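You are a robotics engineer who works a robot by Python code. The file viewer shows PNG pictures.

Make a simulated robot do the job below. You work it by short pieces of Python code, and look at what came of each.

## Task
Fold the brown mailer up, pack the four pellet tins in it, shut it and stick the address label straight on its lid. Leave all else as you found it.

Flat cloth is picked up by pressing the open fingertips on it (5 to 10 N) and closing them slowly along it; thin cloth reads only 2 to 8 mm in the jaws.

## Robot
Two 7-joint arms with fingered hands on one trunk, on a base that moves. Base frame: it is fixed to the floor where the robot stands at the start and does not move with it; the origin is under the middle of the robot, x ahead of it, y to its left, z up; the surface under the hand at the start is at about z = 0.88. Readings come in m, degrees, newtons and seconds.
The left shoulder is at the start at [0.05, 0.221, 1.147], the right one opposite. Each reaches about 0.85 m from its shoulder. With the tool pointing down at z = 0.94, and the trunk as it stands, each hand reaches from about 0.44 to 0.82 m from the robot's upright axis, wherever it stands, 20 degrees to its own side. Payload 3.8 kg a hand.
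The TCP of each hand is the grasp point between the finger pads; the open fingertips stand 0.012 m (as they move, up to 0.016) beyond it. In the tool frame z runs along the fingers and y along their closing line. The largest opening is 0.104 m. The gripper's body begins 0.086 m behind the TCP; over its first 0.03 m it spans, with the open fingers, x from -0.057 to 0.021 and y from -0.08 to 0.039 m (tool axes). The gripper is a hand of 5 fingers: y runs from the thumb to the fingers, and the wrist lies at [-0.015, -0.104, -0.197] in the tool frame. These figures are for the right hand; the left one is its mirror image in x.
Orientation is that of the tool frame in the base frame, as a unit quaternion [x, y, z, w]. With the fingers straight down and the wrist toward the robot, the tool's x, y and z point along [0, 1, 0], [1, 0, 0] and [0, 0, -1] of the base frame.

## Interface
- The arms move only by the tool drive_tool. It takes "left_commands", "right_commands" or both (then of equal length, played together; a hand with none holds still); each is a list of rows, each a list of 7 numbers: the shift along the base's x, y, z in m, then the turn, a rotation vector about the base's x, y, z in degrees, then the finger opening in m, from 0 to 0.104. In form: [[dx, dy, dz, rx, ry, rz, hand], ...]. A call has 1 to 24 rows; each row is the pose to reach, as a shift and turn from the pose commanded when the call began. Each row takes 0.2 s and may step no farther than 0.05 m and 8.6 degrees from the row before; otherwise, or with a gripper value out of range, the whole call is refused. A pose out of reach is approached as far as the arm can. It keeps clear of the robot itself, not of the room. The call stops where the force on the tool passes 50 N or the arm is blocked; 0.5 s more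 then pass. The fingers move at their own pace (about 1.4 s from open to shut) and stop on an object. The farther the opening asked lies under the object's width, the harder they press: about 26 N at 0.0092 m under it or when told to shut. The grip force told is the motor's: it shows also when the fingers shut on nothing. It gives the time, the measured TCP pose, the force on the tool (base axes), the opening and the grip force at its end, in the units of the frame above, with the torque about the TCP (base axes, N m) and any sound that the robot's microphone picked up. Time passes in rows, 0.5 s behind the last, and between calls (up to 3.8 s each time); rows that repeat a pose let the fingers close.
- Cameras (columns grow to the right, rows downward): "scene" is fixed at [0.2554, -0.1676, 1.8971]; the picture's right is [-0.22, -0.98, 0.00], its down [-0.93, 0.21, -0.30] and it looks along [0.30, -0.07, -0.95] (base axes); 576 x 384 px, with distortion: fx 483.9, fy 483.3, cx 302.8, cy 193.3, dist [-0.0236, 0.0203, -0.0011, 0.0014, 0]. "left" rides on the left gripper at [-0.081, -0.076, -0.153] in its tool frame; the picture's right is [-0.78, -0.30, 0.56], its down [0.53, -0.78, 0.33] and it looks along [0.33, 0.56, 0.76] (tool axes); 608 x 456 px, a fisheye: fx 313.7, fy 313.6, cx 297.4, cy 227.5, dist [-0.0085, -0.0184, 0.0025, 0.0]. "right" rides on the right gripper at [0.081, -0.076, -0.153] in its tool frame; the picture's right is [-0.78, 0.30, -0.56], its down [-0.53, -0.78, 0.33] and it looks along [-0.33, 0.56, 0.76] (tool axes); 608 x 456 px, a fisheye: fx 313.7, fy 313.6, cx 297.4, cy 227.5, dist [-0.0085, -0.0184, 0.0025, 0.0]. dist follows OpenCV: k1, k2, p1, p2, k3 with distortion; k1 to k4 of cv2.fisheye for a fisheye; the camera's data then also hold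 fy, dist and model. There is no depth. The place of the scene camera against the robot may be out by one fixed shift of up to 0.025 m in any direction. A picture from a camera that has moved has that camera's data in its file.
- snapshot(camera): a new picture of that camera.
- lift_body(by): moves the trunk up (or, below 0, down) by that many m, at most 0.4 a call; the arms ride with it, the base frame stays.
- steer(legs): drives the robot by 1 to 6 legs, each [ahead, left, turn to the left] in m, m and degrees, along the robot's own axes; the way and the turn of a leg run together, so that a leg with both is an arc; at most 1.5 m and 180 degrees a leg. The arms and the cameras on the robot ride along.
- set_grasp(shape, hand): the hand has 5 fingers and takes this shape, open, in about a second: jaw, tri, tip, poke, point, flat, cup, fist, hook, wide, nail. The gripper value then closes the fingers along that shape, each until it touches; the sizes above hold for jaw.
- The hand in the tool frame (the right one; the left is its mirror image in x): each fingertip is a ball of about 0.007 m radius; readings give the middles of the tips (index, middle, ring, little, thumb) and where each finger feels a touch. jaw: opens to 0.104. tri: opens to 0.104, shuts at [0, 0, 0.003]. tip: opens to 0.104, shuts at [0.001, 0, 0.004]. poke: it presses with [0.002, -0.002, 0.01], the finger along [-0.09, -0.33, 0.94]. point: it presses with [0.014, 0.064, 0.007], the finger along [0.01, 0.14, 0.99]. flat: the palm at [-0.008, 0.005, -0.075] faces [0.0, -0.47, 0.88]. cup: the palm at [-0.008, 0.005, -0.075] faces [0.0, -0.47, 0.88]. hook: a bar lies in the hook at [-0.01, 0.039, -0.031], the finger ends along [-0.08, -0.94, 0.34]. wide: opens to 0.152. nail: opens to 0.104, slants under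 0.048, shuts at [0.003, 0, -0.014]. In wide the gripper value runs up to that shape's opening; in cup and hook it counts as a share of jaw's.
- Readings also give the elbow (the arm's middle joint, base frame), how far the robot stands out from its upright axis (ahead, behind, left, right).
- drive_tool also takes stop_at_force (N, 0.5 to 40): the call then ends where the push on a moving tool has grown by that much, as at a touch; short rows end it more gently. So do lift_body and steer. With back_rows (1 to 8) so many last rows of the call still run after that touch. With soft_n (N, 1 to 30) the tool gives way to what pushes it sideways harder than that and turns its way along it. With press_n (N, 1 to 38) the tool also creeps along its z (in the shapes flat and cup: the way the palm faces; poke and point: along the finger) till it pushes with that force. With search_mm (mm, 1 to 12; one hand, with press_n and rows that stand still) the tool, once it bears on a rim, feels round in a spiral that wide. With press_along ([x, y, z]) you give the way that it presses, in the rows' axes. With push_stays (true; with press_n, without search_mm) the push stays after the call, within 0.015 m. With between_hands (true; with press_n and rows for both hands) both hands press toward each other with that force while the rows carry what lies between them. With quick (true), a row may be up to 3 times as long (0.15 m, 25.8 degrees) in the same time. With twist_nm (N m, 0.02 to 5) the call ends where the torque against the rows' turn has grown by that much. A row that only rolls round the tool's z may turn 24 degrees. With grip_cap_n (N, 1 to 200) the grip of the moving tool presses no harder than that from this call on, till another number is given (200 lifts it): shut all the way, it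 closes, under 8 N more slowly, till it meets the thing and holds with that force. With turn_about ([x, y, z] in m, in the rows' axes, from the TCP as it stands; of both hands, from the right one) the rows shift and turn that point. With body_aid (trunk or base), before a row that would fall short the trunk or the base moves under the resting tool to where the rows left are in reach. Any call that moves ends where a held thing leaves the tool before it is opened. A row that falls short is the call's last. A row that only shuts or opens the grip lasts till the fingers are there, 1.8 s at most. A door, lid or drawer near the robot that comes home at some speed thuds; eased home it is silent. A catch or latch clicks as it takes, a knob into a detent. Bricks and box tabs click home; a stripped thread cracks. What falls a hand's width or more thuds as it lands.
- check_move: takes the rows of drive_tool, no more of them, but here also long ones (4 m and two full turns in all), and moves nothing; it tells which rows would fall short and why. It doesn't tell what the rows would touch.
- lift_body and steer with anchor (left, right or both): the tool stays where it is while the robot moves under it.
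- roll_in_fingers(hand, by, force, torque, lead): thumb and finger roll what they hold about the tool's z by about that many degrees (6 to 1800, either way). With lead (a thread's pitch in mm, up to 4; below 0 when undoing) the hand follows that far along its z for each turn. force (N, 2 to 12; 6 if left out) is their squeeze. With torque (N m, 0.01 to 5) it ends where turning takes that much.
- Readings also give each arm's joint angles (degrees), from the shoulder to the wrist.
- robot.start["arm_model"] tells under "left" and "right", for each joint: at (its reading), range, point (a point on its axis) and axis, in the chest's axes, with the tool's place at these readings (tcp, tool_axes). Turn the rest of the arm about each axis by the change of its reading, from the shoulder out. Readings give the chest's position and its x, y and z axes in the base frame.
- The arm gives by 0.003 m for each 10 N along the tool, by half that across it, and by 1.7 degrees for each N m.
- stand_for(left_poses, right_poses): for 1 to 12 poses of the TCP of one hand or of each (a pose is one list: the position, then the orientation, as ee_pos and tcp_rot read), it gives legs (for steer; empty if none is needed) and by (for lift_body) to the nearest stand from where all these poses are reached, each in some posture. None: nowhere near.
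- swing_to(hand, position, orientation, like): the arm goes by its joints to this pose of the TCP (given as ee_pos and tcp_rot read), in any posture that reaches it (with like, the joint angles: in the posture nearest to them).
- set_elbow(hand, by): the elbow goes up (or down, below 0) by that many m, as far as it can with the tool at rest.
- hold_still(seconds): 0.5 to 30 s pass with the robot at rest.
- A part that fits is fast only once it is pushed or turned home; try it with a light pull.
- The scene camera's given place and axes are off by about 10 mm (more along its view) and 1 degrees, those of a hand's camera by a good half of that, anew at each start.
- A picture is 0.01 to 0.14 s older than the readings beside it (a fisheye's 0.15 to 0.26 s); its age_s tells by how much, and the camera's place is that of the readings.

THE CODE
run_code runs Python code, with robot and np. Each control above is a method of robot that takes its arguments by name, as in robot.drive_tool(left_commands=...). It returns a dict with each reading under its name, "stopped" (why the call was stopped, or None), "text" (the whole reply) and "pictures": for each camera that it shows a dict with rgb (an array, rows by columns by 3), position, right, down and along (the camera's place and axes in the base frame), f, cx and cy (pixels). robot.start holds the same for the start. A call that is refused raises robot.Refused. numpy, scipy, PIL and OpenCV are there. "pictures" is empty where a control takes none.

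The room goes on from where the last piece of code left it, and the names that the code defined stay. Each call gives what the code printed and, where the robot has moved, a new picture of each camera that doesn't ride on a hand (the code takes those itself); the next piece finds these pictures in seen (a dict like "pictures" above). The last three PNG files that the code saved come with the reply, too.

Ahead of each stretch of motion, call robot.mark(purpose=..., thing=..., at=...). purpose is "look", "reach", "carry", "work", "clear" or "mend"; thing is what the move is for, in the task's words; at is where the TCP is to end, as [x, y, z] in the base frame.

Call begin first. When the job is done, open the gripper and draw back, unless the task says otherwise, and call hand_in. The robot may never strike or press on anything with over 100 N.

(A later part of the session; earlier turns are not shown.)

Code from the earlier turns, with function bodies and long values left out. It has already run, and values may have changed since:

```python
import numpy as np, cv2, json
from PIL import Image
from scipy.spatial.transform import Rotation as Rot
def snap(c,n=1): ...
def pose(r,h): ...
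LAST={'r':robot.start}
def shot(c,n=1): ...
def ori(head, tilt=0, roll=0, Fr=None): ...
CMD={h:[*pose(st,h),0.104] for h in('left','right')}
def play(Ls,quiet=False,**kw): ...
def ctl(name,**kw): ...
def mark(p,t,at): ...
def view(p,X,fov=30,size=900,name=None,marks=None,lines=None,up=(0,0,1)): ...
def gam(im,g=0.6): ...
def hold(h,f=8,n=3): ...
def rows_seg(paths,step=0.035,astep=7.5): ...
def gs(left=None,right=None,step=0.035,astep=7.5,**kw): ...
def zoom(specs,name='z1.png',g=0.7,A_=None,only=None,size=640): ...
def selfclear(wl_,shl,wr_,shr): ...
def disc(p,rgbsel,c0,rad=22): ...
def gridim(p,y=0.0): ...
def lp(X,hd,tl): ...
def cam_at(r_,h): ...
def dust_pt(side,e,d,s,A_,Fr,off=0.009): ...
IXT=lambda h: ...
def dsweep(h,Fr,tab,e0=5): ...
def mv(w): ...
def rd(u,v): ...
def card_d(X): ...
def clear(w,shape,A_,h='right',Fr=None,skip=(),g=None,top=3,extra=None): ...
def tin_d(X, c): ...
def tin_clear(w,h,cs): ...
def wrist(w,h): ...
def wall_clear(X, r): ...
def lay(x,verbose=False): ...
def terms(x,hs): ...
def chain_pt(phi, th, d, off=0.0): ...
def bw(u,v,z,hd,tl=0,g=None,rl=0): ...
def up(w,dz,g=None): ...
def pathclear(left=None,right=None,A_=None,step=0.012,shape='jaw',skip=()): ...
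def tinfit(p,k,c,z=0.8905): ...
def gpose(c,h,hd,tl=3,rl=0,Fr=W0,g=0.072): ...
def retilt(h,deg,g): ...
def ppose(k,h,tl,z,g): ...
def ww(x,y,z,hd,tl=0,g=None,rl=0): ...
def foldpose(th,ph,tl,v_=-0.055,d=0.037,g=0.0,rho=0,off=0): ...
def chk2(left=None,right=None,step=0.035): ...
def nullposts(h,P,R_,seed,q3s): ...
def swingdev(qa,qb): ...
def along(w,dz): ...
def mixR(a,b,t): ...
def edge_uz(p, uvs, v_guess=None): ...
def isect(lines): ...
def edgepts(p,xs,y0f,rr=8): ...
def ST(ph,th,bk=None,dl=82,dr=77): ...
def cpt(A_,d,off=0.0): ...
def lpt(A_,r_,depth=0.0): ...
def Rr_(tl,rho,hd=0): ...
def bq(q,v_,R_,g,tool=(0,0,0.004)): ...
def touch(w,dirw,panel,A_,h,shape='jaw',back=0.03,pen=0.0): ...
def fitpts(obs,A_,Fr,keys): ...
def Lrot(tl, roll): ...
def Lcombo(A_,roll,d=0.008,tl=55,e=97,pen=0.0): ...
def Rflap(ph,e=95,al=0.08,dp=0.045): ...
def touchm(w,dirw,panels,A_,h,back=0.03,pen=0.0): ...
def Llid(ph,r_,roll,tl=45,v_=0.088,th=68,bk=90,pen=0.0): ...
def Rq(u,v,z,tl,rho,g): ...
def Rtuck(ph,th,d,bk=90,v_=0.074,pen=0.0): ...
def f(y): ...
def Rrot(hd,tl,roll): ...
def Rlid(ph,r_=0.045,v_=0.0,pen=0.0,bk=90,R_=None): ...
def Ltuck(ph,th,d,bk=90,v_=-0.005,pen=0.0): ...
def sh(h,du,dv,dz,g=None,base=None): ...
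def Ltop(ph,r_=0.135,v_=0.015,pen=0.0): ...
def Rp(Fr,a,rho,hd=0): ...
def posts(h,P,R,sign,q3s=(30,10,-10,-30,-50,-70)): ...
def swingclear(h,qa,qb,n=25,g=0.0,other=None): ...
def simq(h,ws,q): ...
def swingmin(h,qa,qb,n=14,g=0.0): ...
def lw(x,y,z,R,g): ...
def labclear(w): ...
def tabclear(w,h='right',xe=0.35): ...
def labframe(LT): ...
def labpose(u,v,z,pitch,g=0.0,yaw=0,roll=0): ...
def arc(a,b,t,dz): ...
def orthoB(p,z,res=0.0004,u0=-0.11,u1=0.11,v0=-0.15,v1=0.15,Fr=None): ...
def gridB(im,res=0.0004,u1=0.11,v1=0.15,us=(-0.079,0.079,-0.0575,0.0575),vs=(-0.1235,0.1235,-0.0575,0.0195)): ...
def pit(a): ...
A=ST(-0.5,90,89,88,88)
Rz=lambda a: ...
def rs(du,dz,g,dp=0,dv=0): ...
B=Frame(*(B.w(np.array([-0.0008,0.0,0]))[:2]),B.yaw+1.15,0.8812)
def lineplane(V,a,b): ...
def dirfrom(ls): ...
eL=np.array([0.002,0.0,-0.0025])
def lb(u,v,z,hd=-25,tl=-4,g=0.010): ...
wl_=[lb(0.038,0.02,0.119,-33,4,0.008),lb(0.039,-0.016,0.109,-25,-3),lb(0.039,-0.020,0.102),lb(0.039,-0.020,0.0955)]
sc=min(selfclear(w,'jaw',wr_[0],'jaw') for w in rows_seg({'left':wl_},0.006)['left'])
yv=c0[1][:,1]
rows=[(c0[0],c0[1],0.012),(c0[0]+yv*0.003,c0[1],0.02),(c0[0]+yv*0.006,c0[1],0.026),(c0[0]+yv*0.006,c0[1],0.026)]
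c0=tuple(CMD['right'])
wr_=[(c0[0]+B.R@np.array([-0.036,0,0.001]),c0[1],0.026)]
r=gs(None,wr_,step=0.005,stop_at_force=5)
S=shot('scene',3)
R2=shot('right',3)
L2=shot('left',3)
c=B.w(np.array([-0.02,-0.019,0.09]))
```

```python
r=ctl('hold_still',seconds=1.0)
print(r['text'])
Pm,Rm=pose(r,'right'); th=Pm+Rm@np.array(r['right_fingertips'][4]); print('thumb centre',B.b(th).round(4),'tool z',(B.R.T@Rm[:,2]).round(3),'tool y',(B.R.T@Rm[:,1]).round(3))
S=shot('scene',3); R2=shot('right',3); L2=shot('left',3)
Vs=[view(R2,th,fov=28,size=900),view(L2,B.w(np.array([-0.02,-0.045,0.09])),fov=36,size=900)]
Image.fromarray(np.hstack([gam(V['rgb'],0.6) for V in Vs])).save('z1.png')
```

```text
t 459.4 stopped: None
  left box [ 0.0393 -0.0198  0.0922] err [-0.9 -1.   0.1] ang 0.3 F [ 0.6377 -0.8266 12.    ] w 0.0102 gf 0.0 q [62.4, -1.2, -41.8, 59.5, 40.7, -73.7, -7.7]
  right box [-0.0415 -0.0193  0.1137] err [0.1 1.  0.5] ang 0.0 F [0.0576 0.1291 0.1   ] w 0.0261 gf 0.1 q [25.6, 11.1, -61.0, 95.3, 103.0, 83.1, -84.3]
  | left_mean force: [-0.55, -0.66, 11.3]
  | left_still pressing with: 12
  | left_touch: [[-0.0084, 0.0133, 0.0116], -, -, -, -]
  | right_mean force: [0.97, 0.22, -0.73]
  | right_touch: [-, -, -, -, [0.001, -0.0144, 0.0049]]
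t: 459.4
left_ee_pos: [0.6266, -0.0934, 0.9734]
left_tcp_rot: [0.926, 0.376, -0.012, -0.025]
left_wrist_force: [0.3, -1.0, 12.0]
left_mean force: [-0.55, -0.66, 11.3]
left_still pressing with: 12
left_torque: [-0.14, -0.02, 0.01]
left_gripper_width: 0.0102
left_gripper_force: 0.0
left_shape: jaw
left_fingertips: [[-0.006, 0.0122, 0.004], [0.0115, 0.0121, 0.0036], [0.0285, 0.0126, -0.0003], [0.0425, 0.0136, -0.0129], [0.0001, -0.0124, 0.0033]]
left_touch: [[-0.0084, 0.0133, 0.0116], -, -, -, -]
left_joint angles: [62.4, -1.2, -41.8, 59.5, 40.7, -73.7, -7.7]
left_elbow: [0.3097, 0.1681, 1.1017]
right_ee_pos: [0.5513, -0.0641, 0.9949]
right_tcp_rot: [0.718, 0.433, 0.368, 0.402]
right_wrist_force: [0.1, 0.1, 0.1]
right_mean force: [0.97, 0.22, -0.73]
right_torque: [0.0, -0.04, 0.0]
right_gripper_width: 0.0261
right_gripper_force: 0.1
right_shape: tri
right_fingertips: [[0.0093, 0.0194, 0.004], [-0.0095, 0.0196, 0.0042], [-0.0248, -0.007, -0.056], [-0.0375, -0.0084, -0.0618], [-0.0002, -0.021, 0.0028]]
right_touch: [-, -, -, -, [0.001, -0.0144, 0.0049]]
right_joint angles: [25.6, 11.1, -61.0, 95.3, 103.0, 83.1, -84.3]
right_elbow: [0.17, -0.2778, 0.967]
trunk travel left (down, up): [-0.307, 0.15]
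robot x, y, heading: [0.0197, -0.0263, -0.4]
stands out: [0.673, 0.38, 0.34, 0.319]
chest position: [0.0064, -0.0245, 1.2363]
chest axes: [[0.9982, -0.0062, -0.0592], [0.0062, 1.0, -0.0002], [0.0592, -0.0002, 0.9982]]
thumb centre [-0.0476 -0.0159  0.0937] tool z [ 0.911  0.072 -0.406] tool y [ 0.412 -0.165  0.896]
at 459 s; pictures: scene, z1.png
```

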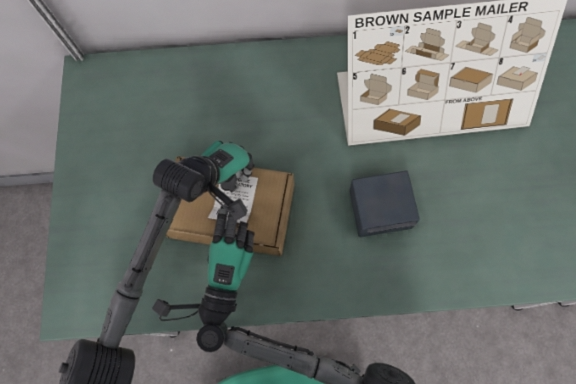

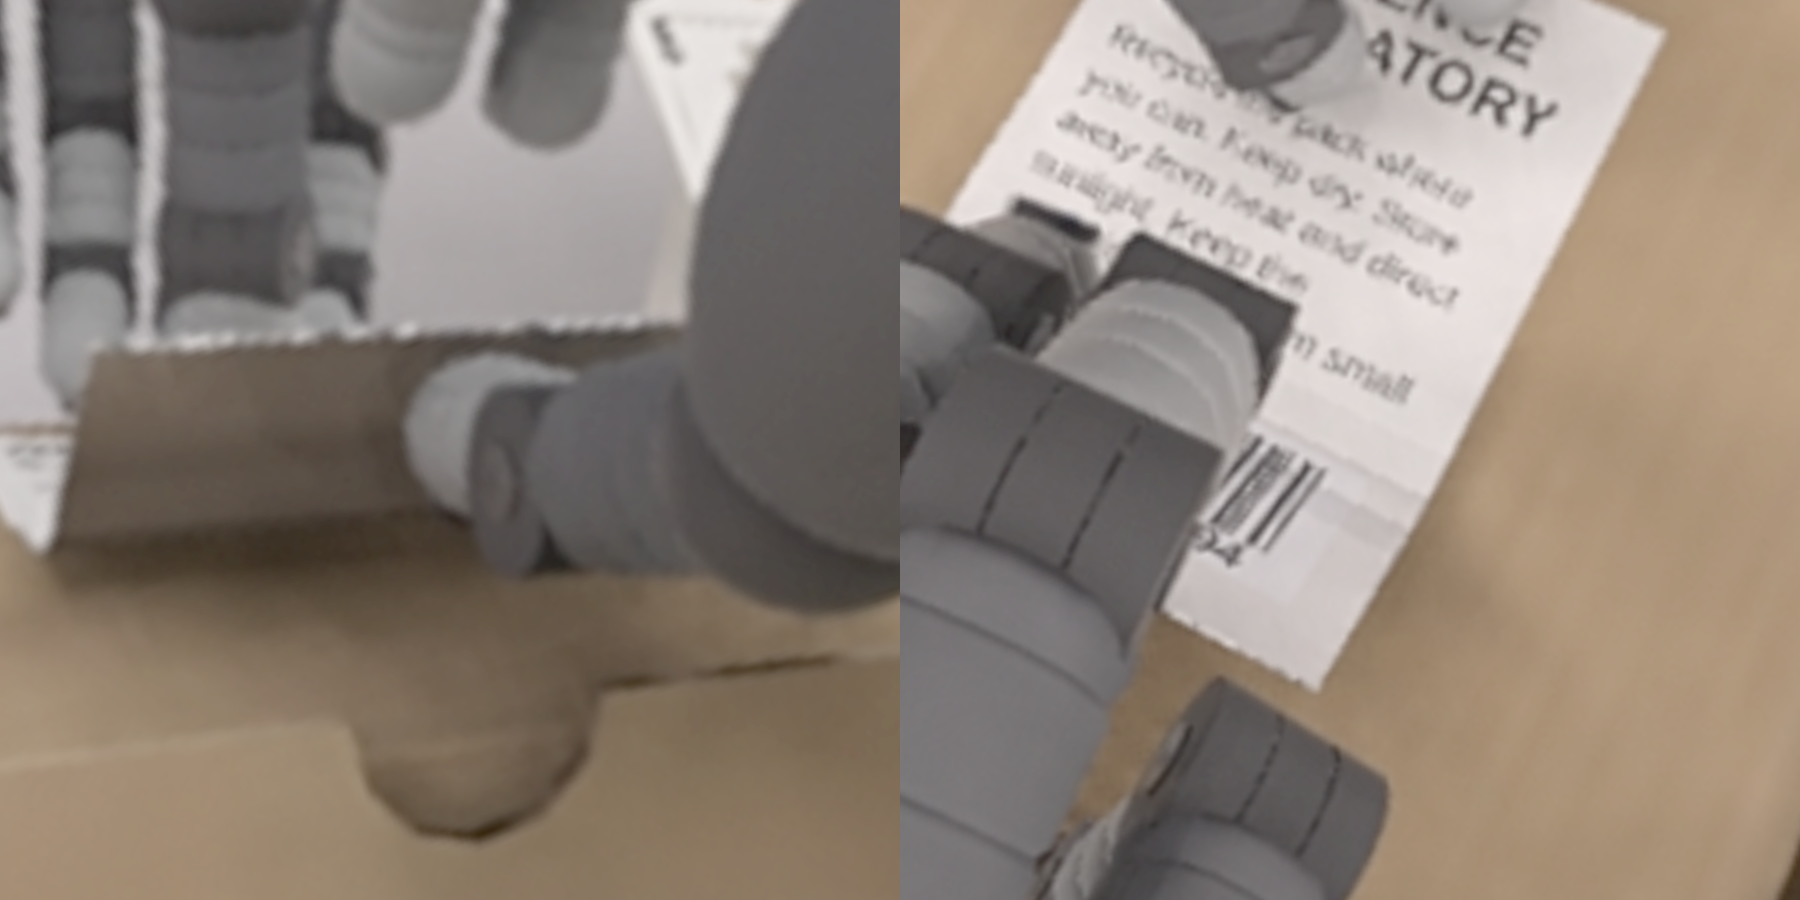

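```python
mark('work','address label',LAST['r']['left_ee_pos'])
r=hold('left',18,3)
c0=tuple(CMD['right'])
wr_=[(c0[0]+B.R@np.array([-0.032,0,0.0]),c0[1],0.026)]
mark('clear','address label',wr_[-1][0])
r=gs(None,wr_,step=0.004,stop_at_force=13)
print(r['right_fingertips'],r['right_gripper_width'],[l for l in r['text'].split('\n') if 'touch' in l or 'sound' in l])
snap('scene'); S=shot('scene',3); R2=shot('right',3); L2=shot('left',3)
Image.fromarray(np.hstack([gridB(orthoB(S,0.080)),gridB(orthoB(L2,0.080))])).save('z2.png')
c=B.w(np.array([-0.02,-0.019,0.09]))
Vs=zoom([(R2,c,35),(L2,c,60)],'z1.png',size=800)
```

```text
t 460.4 stopped: None
  left box [ 0.0391 -0.0187  0.0915] err [-0.7  0.1 -0.6] ang 0.5 F [ 0.8106 -0.4392 17.1   ] w 0.0105 gf 0.0 q [62.2, -1.1, -41.7, 59.4, 40.7, -73.1, -7.8]
  right box [-0.0416 -0.0197  0.1137] err [-0.2  0.7  0.5] ang 0.0 F [-0.2007  0.2444 -0.7   ] w 0.0233 gf 0.0 q [25.6, 11.1, -61.0, 95.3, 103.0, 83.1, -84.4]
  | left_mean force: [0.66, -0.85, 14.71]
  | left_still pressing with: 18
  | left_touch: [[-0.0082, 0.0113, 0.0123], [0.0068, 0.0104, 0.0116], -, -, -]
  | right_mean force: [-0.18, 0.19, 0.28]
  | left joints allow a turn about the tool's z of: [30.0, -80.0]
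t 462.5 stopped: None
  left box [ 0.0388 -0.0191  0.0915] err [-0.5 -0.3  0. ] ang 0.2 F [ 0.5027  0.0854 18.7   ] w 0.0105 gf 0.1 q [62.2, -1.1, -41.7, 59.5, 40.7, -73.1, -7.8]
  right box [-0.0744 -0.0201  0.1138] err [-1.0154  0.6583  0.6   ] ang 0.0 F [ 0.6596 -0.6041 -0.7   ] w 0.0262 gf 0.1 q [22.7, 10.6, -62.9, 98.5, 100.2, 85.7, -86.2]
  | left_still pressing with: 18
  | left_touch: [[-0.008, 0.0124, 0.0114], [0.0136, 0.009, 0.0127], -, -, -]
  | right joints allow a turn about the tool's z of: [50.0, -90.0]
[[0.0093, 0.0194, 0.004], [-0.0095, 0.0196, 0.0042], [-0.0248, -0.007, -0.056], [-0.0375, -0.0084, -0.0618], [-0.0004, -0.0212, 0.0021]] 0.0262 ['left_touch: [[-0.008, 0.0124, 0.0114], [0.0136, 0.009, 0.0127], -, -, -]']
at 463 s; pictures: scene, z2.png, z1.png
```

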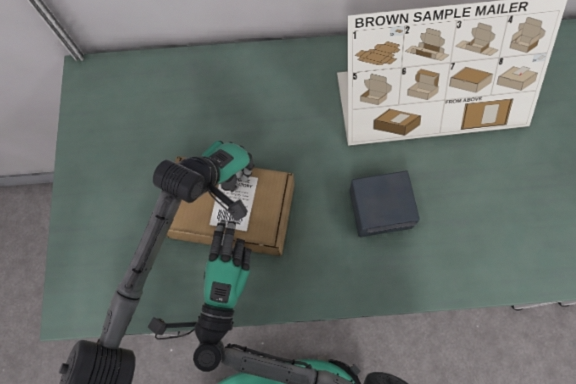

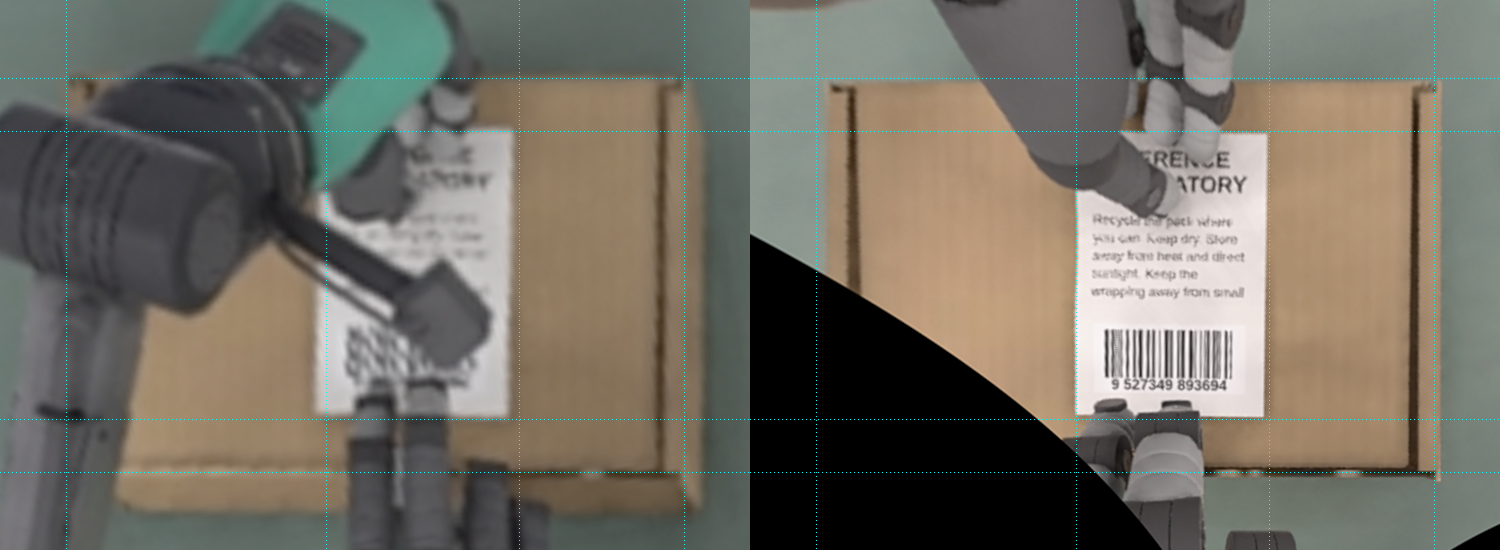

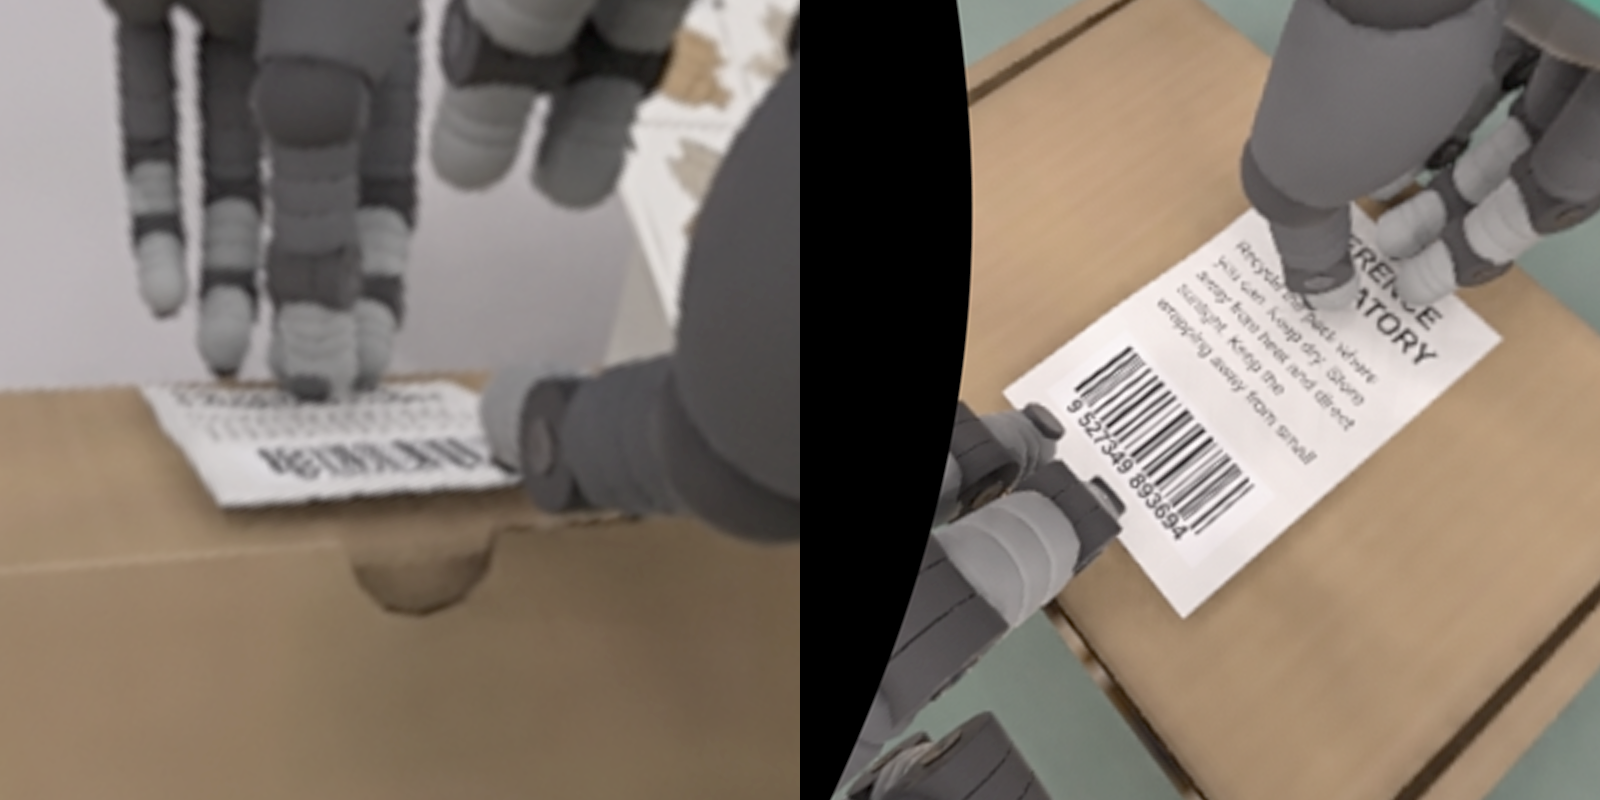

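```python
c0=tuple(CMD['right']); b0=B.b(c0[0]); print(b0.round(4))
def rb(u,v,z,g,dp=0): return (B.w(np.array([u,v,z])),pit(dp)@c0[1],g)
wr_=[rb(-0.097,-0.021,0.112,0.018),rb(-0.110,-0.022,0.095,0.008,2),rb(-0.108,-0.023,0.060,0.0,4),rb(-0.0975,-0.023,0.049,0.0,5)]
pathclear(None,wr_,A,step=0.005); print(chk2(None,wr_)); print(min(tabclear(w,xe=0.33) for w in wr_))
eL=np.array([0.0,0.0,0.0])
print([selfclear(lb(-0.056,v_,0.087,-25,-8),'jaw',wr_[-1],'jaw') for v_ in (-0.003,-0.037)],[selfclear(lb(-0.056,v_,0.087,-40,-8),'jaw',wr_[-1],'jaw') for v_ in (-0.003,-0.037)])
```

```text
[-0.0732 -0.0203  0.1132]
right 22 [(3, 'front', 'tip0', 21), (7, 'tuck', 'tip0', 21), (10, 'lid', 'thtip', 0), (14, 'table', 'body', 21), (38, 'base', 'thtip', 21), (47, 'inR', 'tip3', 21), (55, 'topR', 'tip3', 15)]
self (57, 'thumb', 'tip0', 0)
every row is in reach
(24, 'body')
[(23, 'thtip', 'tip0'), (15, 'thtip', 'fing0')] [(26, 'thtip', 'tip0'), (17, 'thtip', 'fing0')]
at 463 s; pictures: scene
```

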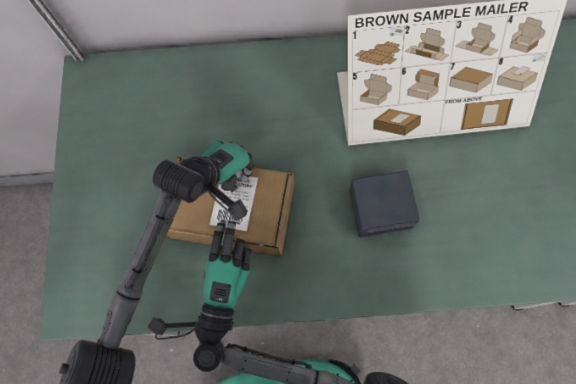

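```python
mark('reach','brown mailer',wr_[-1][0])
r=gs(None,wr_,step=[0.02,0.018,0.018,0.008])
print([l for l in r['text'].split('\n') if 'touch' in l or 'sound' in l])
if abs(r['right_wrist_force'][0])<4:
    r=hold('left',8,2)
    cl=tuple(CMD['left']); bl=B.b(cl[0])
    w=(B.w(np.array([bl[0]-0.016,bl[1]+0.004,bl[2]])),Rot.from_rotvec(cl[1][:,0]*np.radians(3)).as_matrix()@cl[1],0.010)
    print('tilt check',np.round((B.R.T@w[1][:,2]),3),np.round(B.R.T@ori(-25,-7,0,B)[:,2],3))
```

```text
t 464.6 stopped: None
  left box [ 0.0391 -0.019   0.0912] err [-0.2 -0.3 -0.3] ang 0.0 F [ 0.5107  0.6238 17.9   ] w 0.0113 gf 0.1 q [62.2, -1.1, -41.7, 59.6, 40.6, -73.3, -7.7]
  right box [-0.0981 -0.0232  0.0485] err [-0.6541  0.0798 -0.5   ] ang 0.4 F [-0.2743 -0.9616 -0.8   ] w 0.0 gf 11.9 q [18.4, 9.6, -64.8, 93.5, 100.1, 87.1, -80.2]
  | left_still pressing with: 18
  | left_touch: [[-0.0082, 0.013, 0.0122], [0.0071, 0.0107, 0.0111], -, -, -]
  | right joints allow a turn about the tool's z of: [50.0, -100.0]
['left_touch: [[-0.0082, 0.013, 0.0122], [0.0071, 0.0107, 0.0111], -, -, -]']
t 465.5 stopped: None
  left box [ 0.0384 -0.0197  0.0924] err [-1.1 -0.7  0.9] ang 0.4 F [-0.5443  0.8624 10.1   ] w 0.011 gf 0.0 q [62.5, -1.2, -41.7, 59.4, 40.7, -73.8, -7.7]
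  right box [-0.0976 -0.0231  0.0485] err [-0.1541 -0.0202 -0.5   ] ang 0.5 F [-0.8047 -0.4152  0.4   ] w 0.0 gf 12.1 q [18.4, 9.6, -64.8, 93.6, 100.1, 87.1, -80.2]
  | left_mean force: [-0.26, 0.47, 12.03]
  | left_still pressing with: 8
  | left_touch: [[-0.0081, 0.0144, 0.0122], -, -, -, -]
  | right_mean force: [0.23, 0.11, 0.05]
  | left joints allow a turn about the tool's z of: [30.0, -80.0]
tilt check [-0.099  0.042 -0.994] [-0.11   0.052 -0.993]
at 466 s; pictures: scene
```

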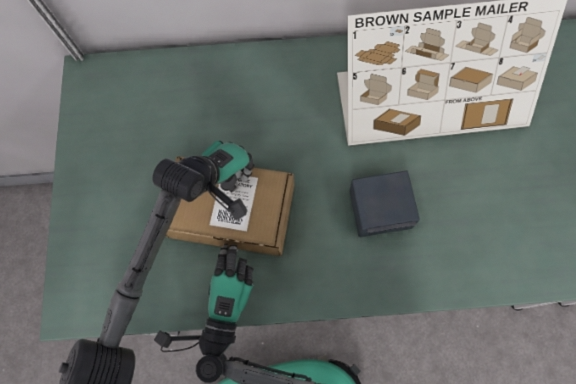

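```python
cl=tuple(CMD['left'])
w=(cl[0]+B.R@np.array([-0.018,0.005,-0.0007]),cl[1],0.010)
mark('work','address label',w[0])
r=gs([w],None,step=0.0045,press_n=8,press_along=[0,0,-1],push_stays=True)
print([l for l in r['text'].split('\n') if 'touch' in l or 'sound' in l], r['left_torque'])
snap('scene'); S=shot('scene',3); R2=shot('right',3); L2=shot('left',3)
Image.fromarray(np.hstack([gridB(orthoB(S,0.080)),gridB(orthoB(L2,0.080))])).save('z2.png')
Vs=zoom([(R2,B.w(np.array([-0.08,-0.019,0.07])),45),(L2,B.w(np.array([-0.02,-0.019,0.08])),65)],'z1.png',size=800)
```

```text
t 467.0 stopped: None
  left box [ 0.0209 -0.0138  0.0919] err [0.8223 0.6946 0.2   ] ang 0.4 F [ 1.7861 -1.0294  4.2   ] w 0.0105 gf 0.0 q [59.4, 2.0, -41.7, 66.8, 40.4, -76.3, -5.7]
  right box [-0.0959 -0.0214  0.0482] err [ 2.0459  0.8798 -0.8   ] ang 0.4 F [0.  0.  0.1] w 0.0 gf 11.9 q [18.4, 9.6, -64.8, 93.6, 100.1, 87.1, -80.2]
  | left_still pressing with: 8
  | left_touch: [[-0.0079, 0.0118, 0.0113], [0.0061, 0.0106, 0.0124], -, -, -]
  | left joints allow a turn about the tool's z of: [40.0, -90.0]
['left_touch: [[-0.0079, 0.0118, 0.0113], [0.0061, 0.0106, 0.0124], -, -, -]'] [-0.08, 0.01, 0.01]
at 467 s; pictures: scene, z2.png, z1.png
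```

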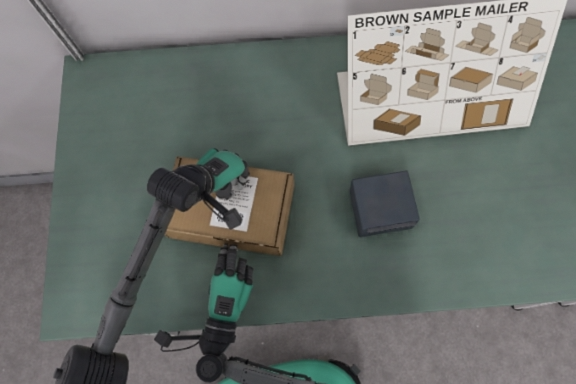

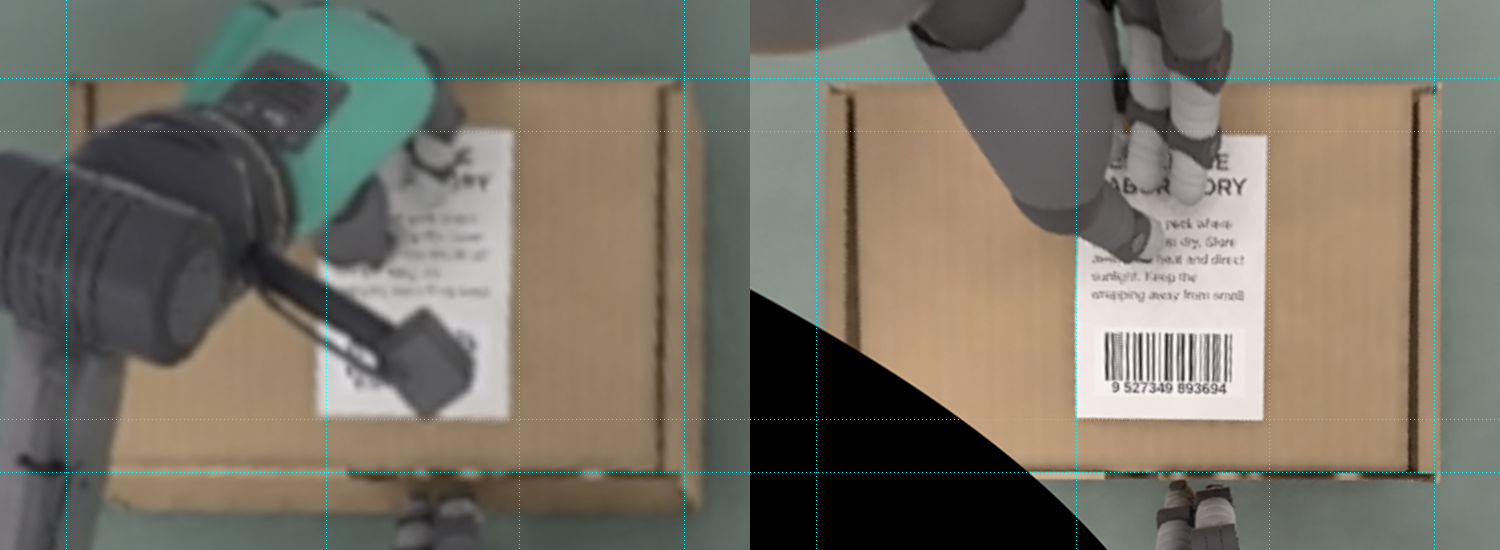

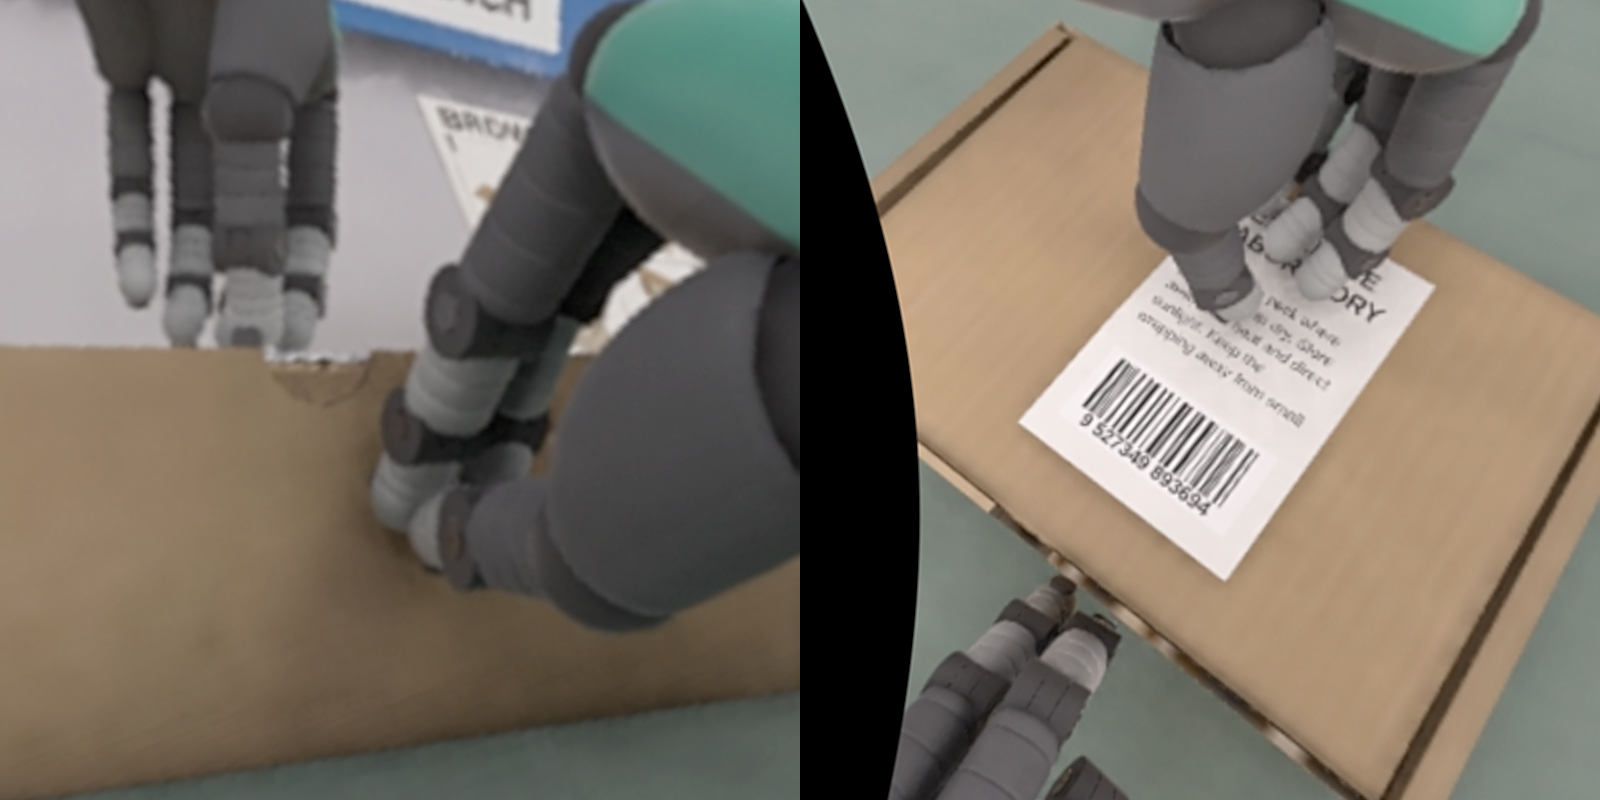

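```python
cl=tuple(CMD['left']); bl=B.b(cl[0])
def ls(u,v,dz): return (B.w(np.array([u,v,bl[2]+dz])),cl[1],0.010)
wl_=[ls(0.004,-0.004,-0.0012),ls(-0.057,-0.003,-0.004),ls(-0.057,-0.003,-0.004),ls(-0.057,-0.003,-0.004)]
mark('work','address label',wl_[-1][0])
r=gs(wl_,None,step=0.005,press_n=10,press_along=[0,0,-1],push_stays=True)
print([l for l in r['text'].split('\n') if 'touch' in l or 'sound' in l], r['left_torque'])
snap('scene'); S=shot('scene',3); R2=shot('right',3); L2=shot('left',3)
Image.fromarray(np.hstack([gridB(orthoB(S,0.080)),gridB(orthoB(L2,0.080))])).save('z2.png')
Vs=zoom([(R2,B.w(np.array([-0.08,-0.019,0.07])),45),(L2,B.w(np.array([-0.02,-0.019,0.08])),55)],'z1.png',size=800)
```

```text
t 471.2 stopped: None
  left box [-0.0563 -0.0025  0.0887] err [0.8722 0.1828 0.8   ] ang 0.2 F [ 3.6956 -1.2621  8.7   ] w 0.0114 gf 0.0 q [48.2, 12.7, -40.7, 92.0, 40.1, -83.6, 0.9]
  right box [-0.0958 -0.0216  0.048 ] err [ 2.0459  0.6798 -1.    ] ang 0.4 F [-1.4147 -0.2204  0.5   ] w 0.0 gf 11.3 q [18.4, 9.6, -64.8, 93.6, 100.1, 87.1, -80.2]
  | left_mean force: [2.97, -1.44, 9.22]
  | left_still pressing with: 10
  | left_touch: [[-0.008, 0.0118, 0.0115], [0.0091, 0.009, 0.0112], -, -, -]
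  | right_mean force: [0.32, 0.32, -0.11]
  | left joints allow a turn about the tool's z of: [90.0, -90.0]
['left_touch: [[-0.008, 0.0118, 0.0115], [0.0091, 0.009, 0.0112], -, -, -]'] [-0.1, -0.09, 0.02]
at 471 s; pictures: scene, z2.png, z1.png
```

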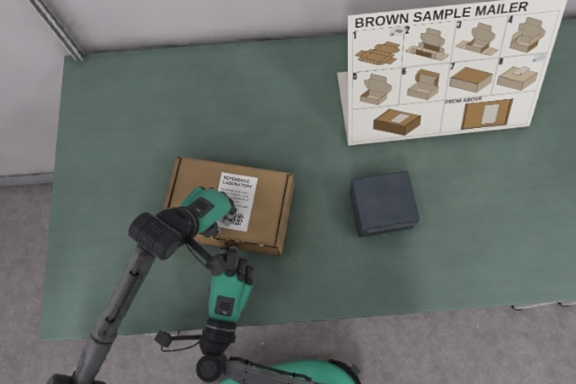

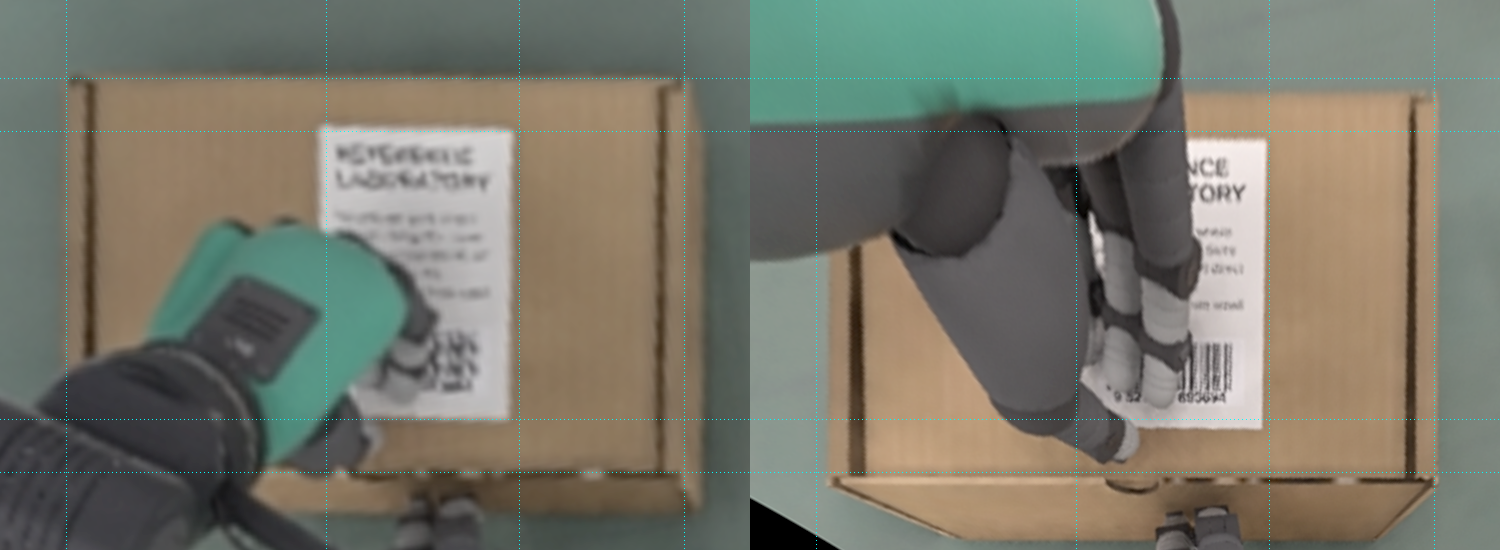

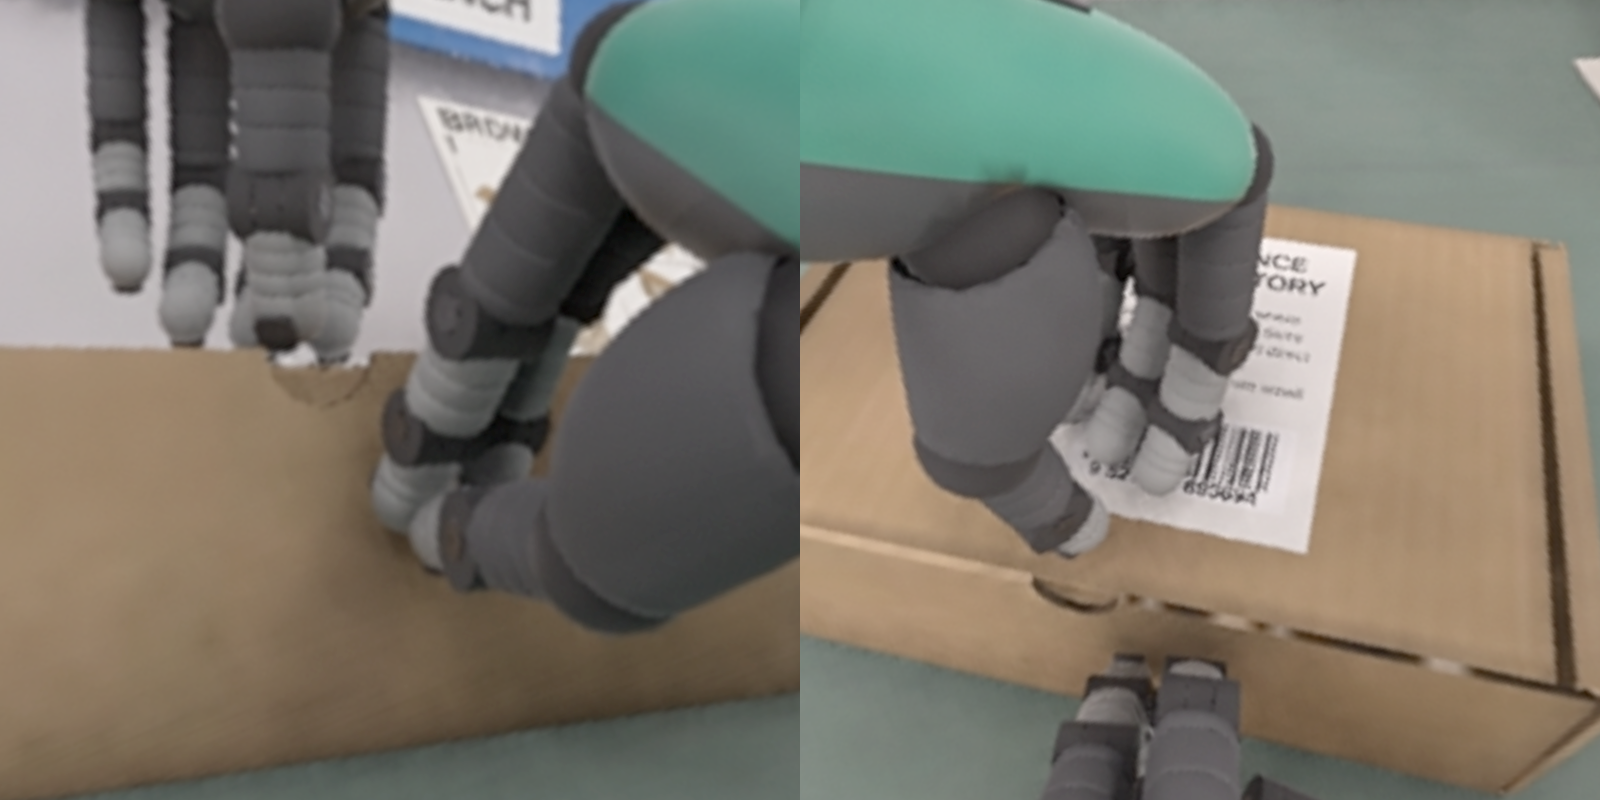

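```python
cl=tuple(CMD['left']); bl=B.b(cl[0])
Rt_=Rot.from_rotvec(cl[1][:,0]*np.radians(2.5)).as_matrix()@cl[1]
def ls(u,v,dz,R=Rt_): return (B.w(np.array([u,v,bl[2]+dz])),R,0.010)
wl_=[ls(-0.055,-0.028,0.0005),ls(-0.045,-0.036,0.001),ls(0.039,-0.036,0.0045)]
print([selfclear(w,'jaw',tuple(CMD['right']),'jaw') for w in wl_],chk2(wl_,None)); simq('left',wl_,np.array(LAST['r']['left_joint angles']))
mark('work','address label',wl_[-1][0])
r=gs(wl_,None,step=0.0056,press_n=9,press_along=[0,0,-1],push_stays=True)
print([l for l in r['text'].split('\n') if 'touch' in l or 'sound' in l], r['left_torque'])
snap('scene'); S=shot('scene',3); R2=shot('right',3); L2=shot('left',3)
Image.fromarray(np.hstack([gridB(orthoB(S,0.080)),gridB(orthoB(L2,0.080))])).save('z2.png')
Vs=zoom([(R2,B.w(np.array([-0.08,-0.019,0.07])),45),(L2,B.w(np.array([-0.02,-0.019,0.08])),65)],'z1.png',size=800)
```

```text
[(16, 'thtip', 'fing0'), (25, 'thtip', 'fing0'), (103, 'thumb', 'tip0')] every row is in reach
[ 0.536 -0.067  0.97 ] [ 50.   9. -43.  90.  38. -86.   3.] 0.0000 [0.28 0.22 1.05]
[ 0.542 -0.078  0.971] [ 52.   7. -44.  87.  38. -85.   3.] 0.0000 [0.28 0.21 1.05]
[ 0.62  -0.108  0.974] [ 65.  -4. -43.  56.  40. -76.  -6.] 0.0000 [0.31 0.15 1.11]
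t 476.5 stopped: None
  left box [ 0.0356 -0.0366  0.0921] err [-3.3823  0.6264 -1.1   ] ang 0.6 F [-3.9976  0.9323  9.    ] w 0.0113 gf 0.1 q [64.3, -4.5, -42.4, 55.7, 39.7, -75.9, -6.7]
  right box [-0.0978 -0.0218  0.0493] err [0.1459 1.2798 0.3   ] ang 0.4 F [0.2663 0.4232 0.    ] w 0.0 gf 11.8 q [18.4, 9.6, -64.8, 93.6, 100.1, 87.1, -80.2]
  | left_still pressing with: 9
  | left_touch: [[-0.0089, 0.0131, 0.012], [0.0084, 0.0103, 0.0118], -, -, -]
  | left joints allow a turn about the tool's z of: [30.0, -80.0]
['left_touch: [[-0.0089, 0.0131, 0.012], [0.0084, 0.0103, 0.0118], -, -, -]'] [-0.08, -0.01, -0.03]
at 476 s; pictures: scene, z2.png, z1.png
```

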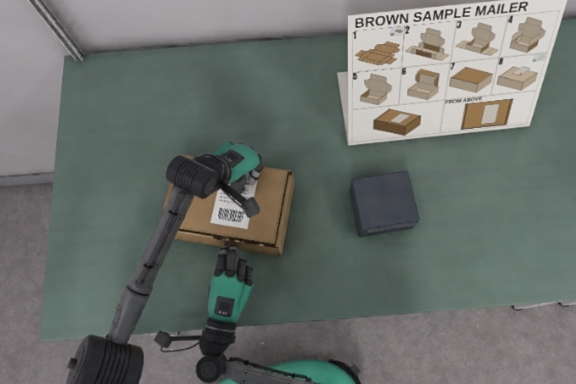

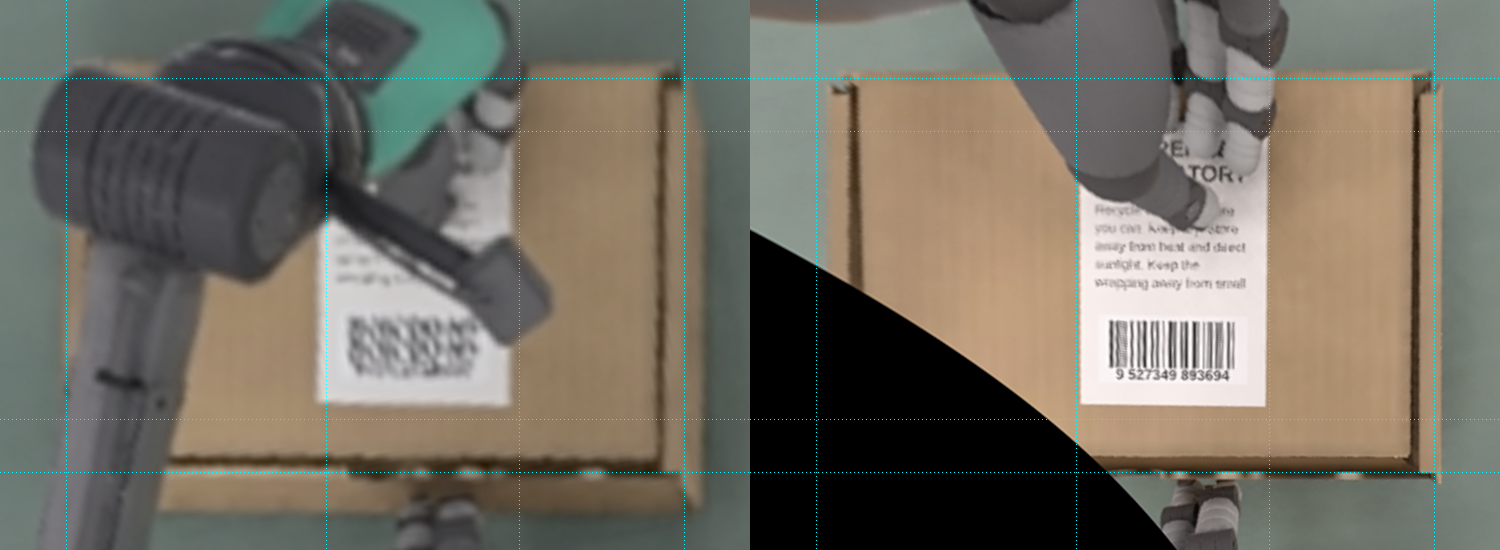

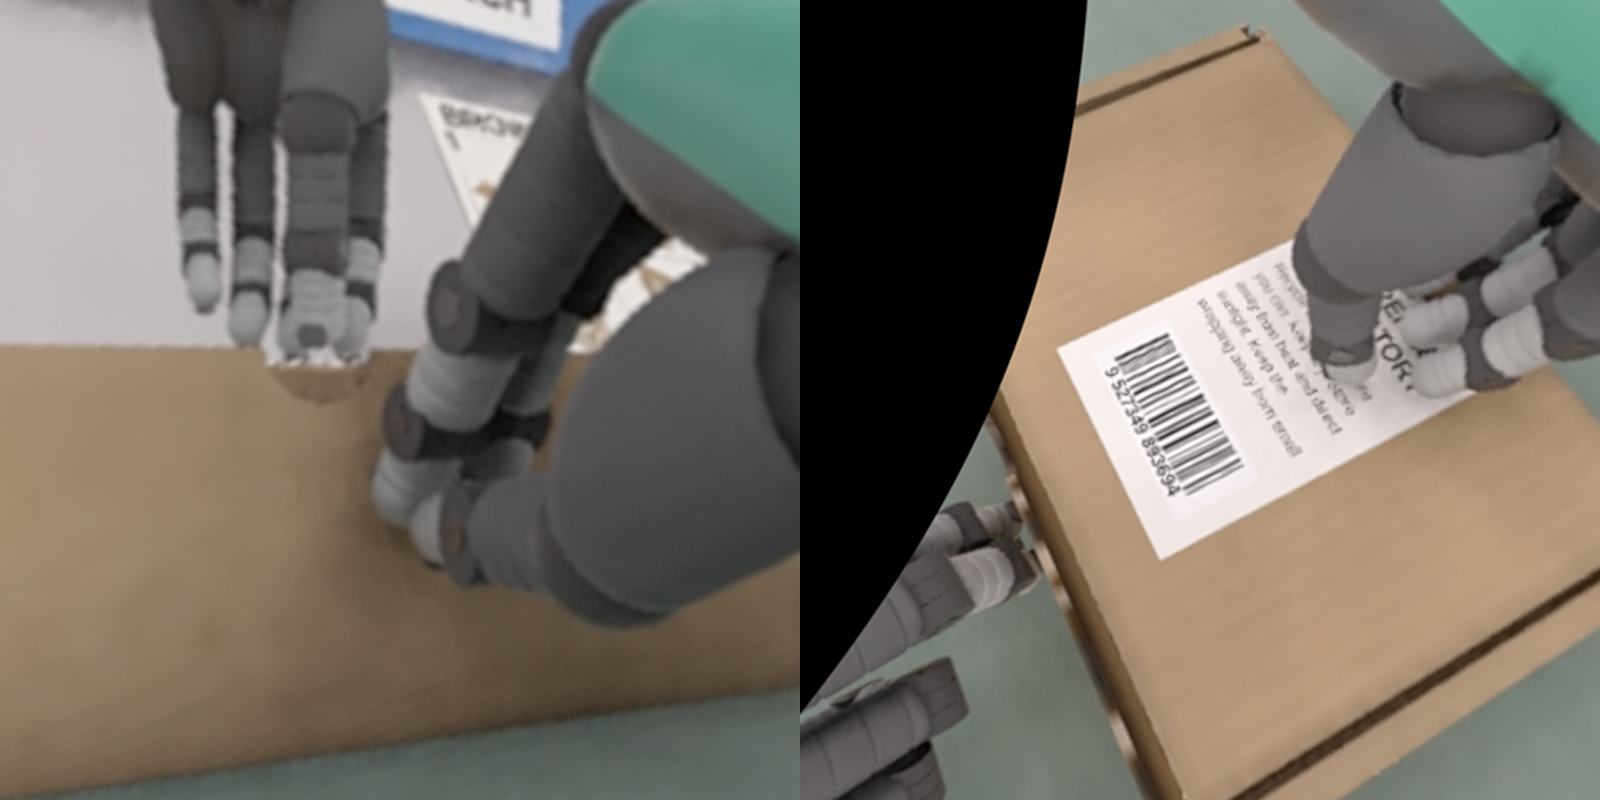

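```python
cl=tuple(CMD['left']); bl=B.b(cl[0])
def ls(u,v,dz): return (B.w(np.array([u,v,bl[2]+dz])),cl[1],0.010)
wl_=[ls(0.008,-0.024,-0.0015)]
mark('mend','lid of the brown mailer',wl_[-1][0])
r=gs(wl_,None,step=0.005,press_n=12,press_along=[0,0,-1],push_stays=True)
print([l for l in r['text'].split('\n') if 'touch' in l or 'sound' in l], r['left_torque'])
snap('scene'); S=shot('scene',3); R2=shot('right',3); L2=shot('left',3)
Image.fromarray(np.hstack([gridB(orthoB(S,0.080)),gridB(orthoB(L2,0.080))])).save('z2.png')
Vs=zoom([(L2,B.w(np.array([0.07,-0.11,0.08])),25),(L2,B.w(np.array([-0.06,-0.09,0.08])),40)],'z1.png',size=800)
```

```text
t 478.3 stopped: None
  left box [ 0.0116 -0.0248  0.091 ] err [ 3.0778 -2.0645  0.4   ] ang 0.4 F [ 2.6266 -0.7076  6.2   ] w 0.0106 gf 0.1 q [59.3, 0.9, -42.2, 67.7, 39.3, -79.4, -4.2]
  right box [-0.097  -0.0224  0.0484] err [ 0.6459  0.3798 -0.6   ] ang 0.5 F [-0.3159 -0.0139  0.3   ] w 0.0 gf 12.2 q [18.4, 9.6, -64.8, 93.6, 100.1, 87.1, -80.2]
  | left_still pressing with: 12
  | left_touch: [[-0.0042, 0.0089, 0.0106], [0.0078, 0.0096, 0.0114], -, -, -]
  | left joints allow a turn about the tool's z of: [40.0, -90.0]
['left_touch: [[-0.0042, 0.0089, 0.0106], [0.0078, 0.0096, 0.0114], -, -, -]'] [-0.05, -0.12, -0.03]
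at 478 s; pictures: scene, z2.png, z1.png
```

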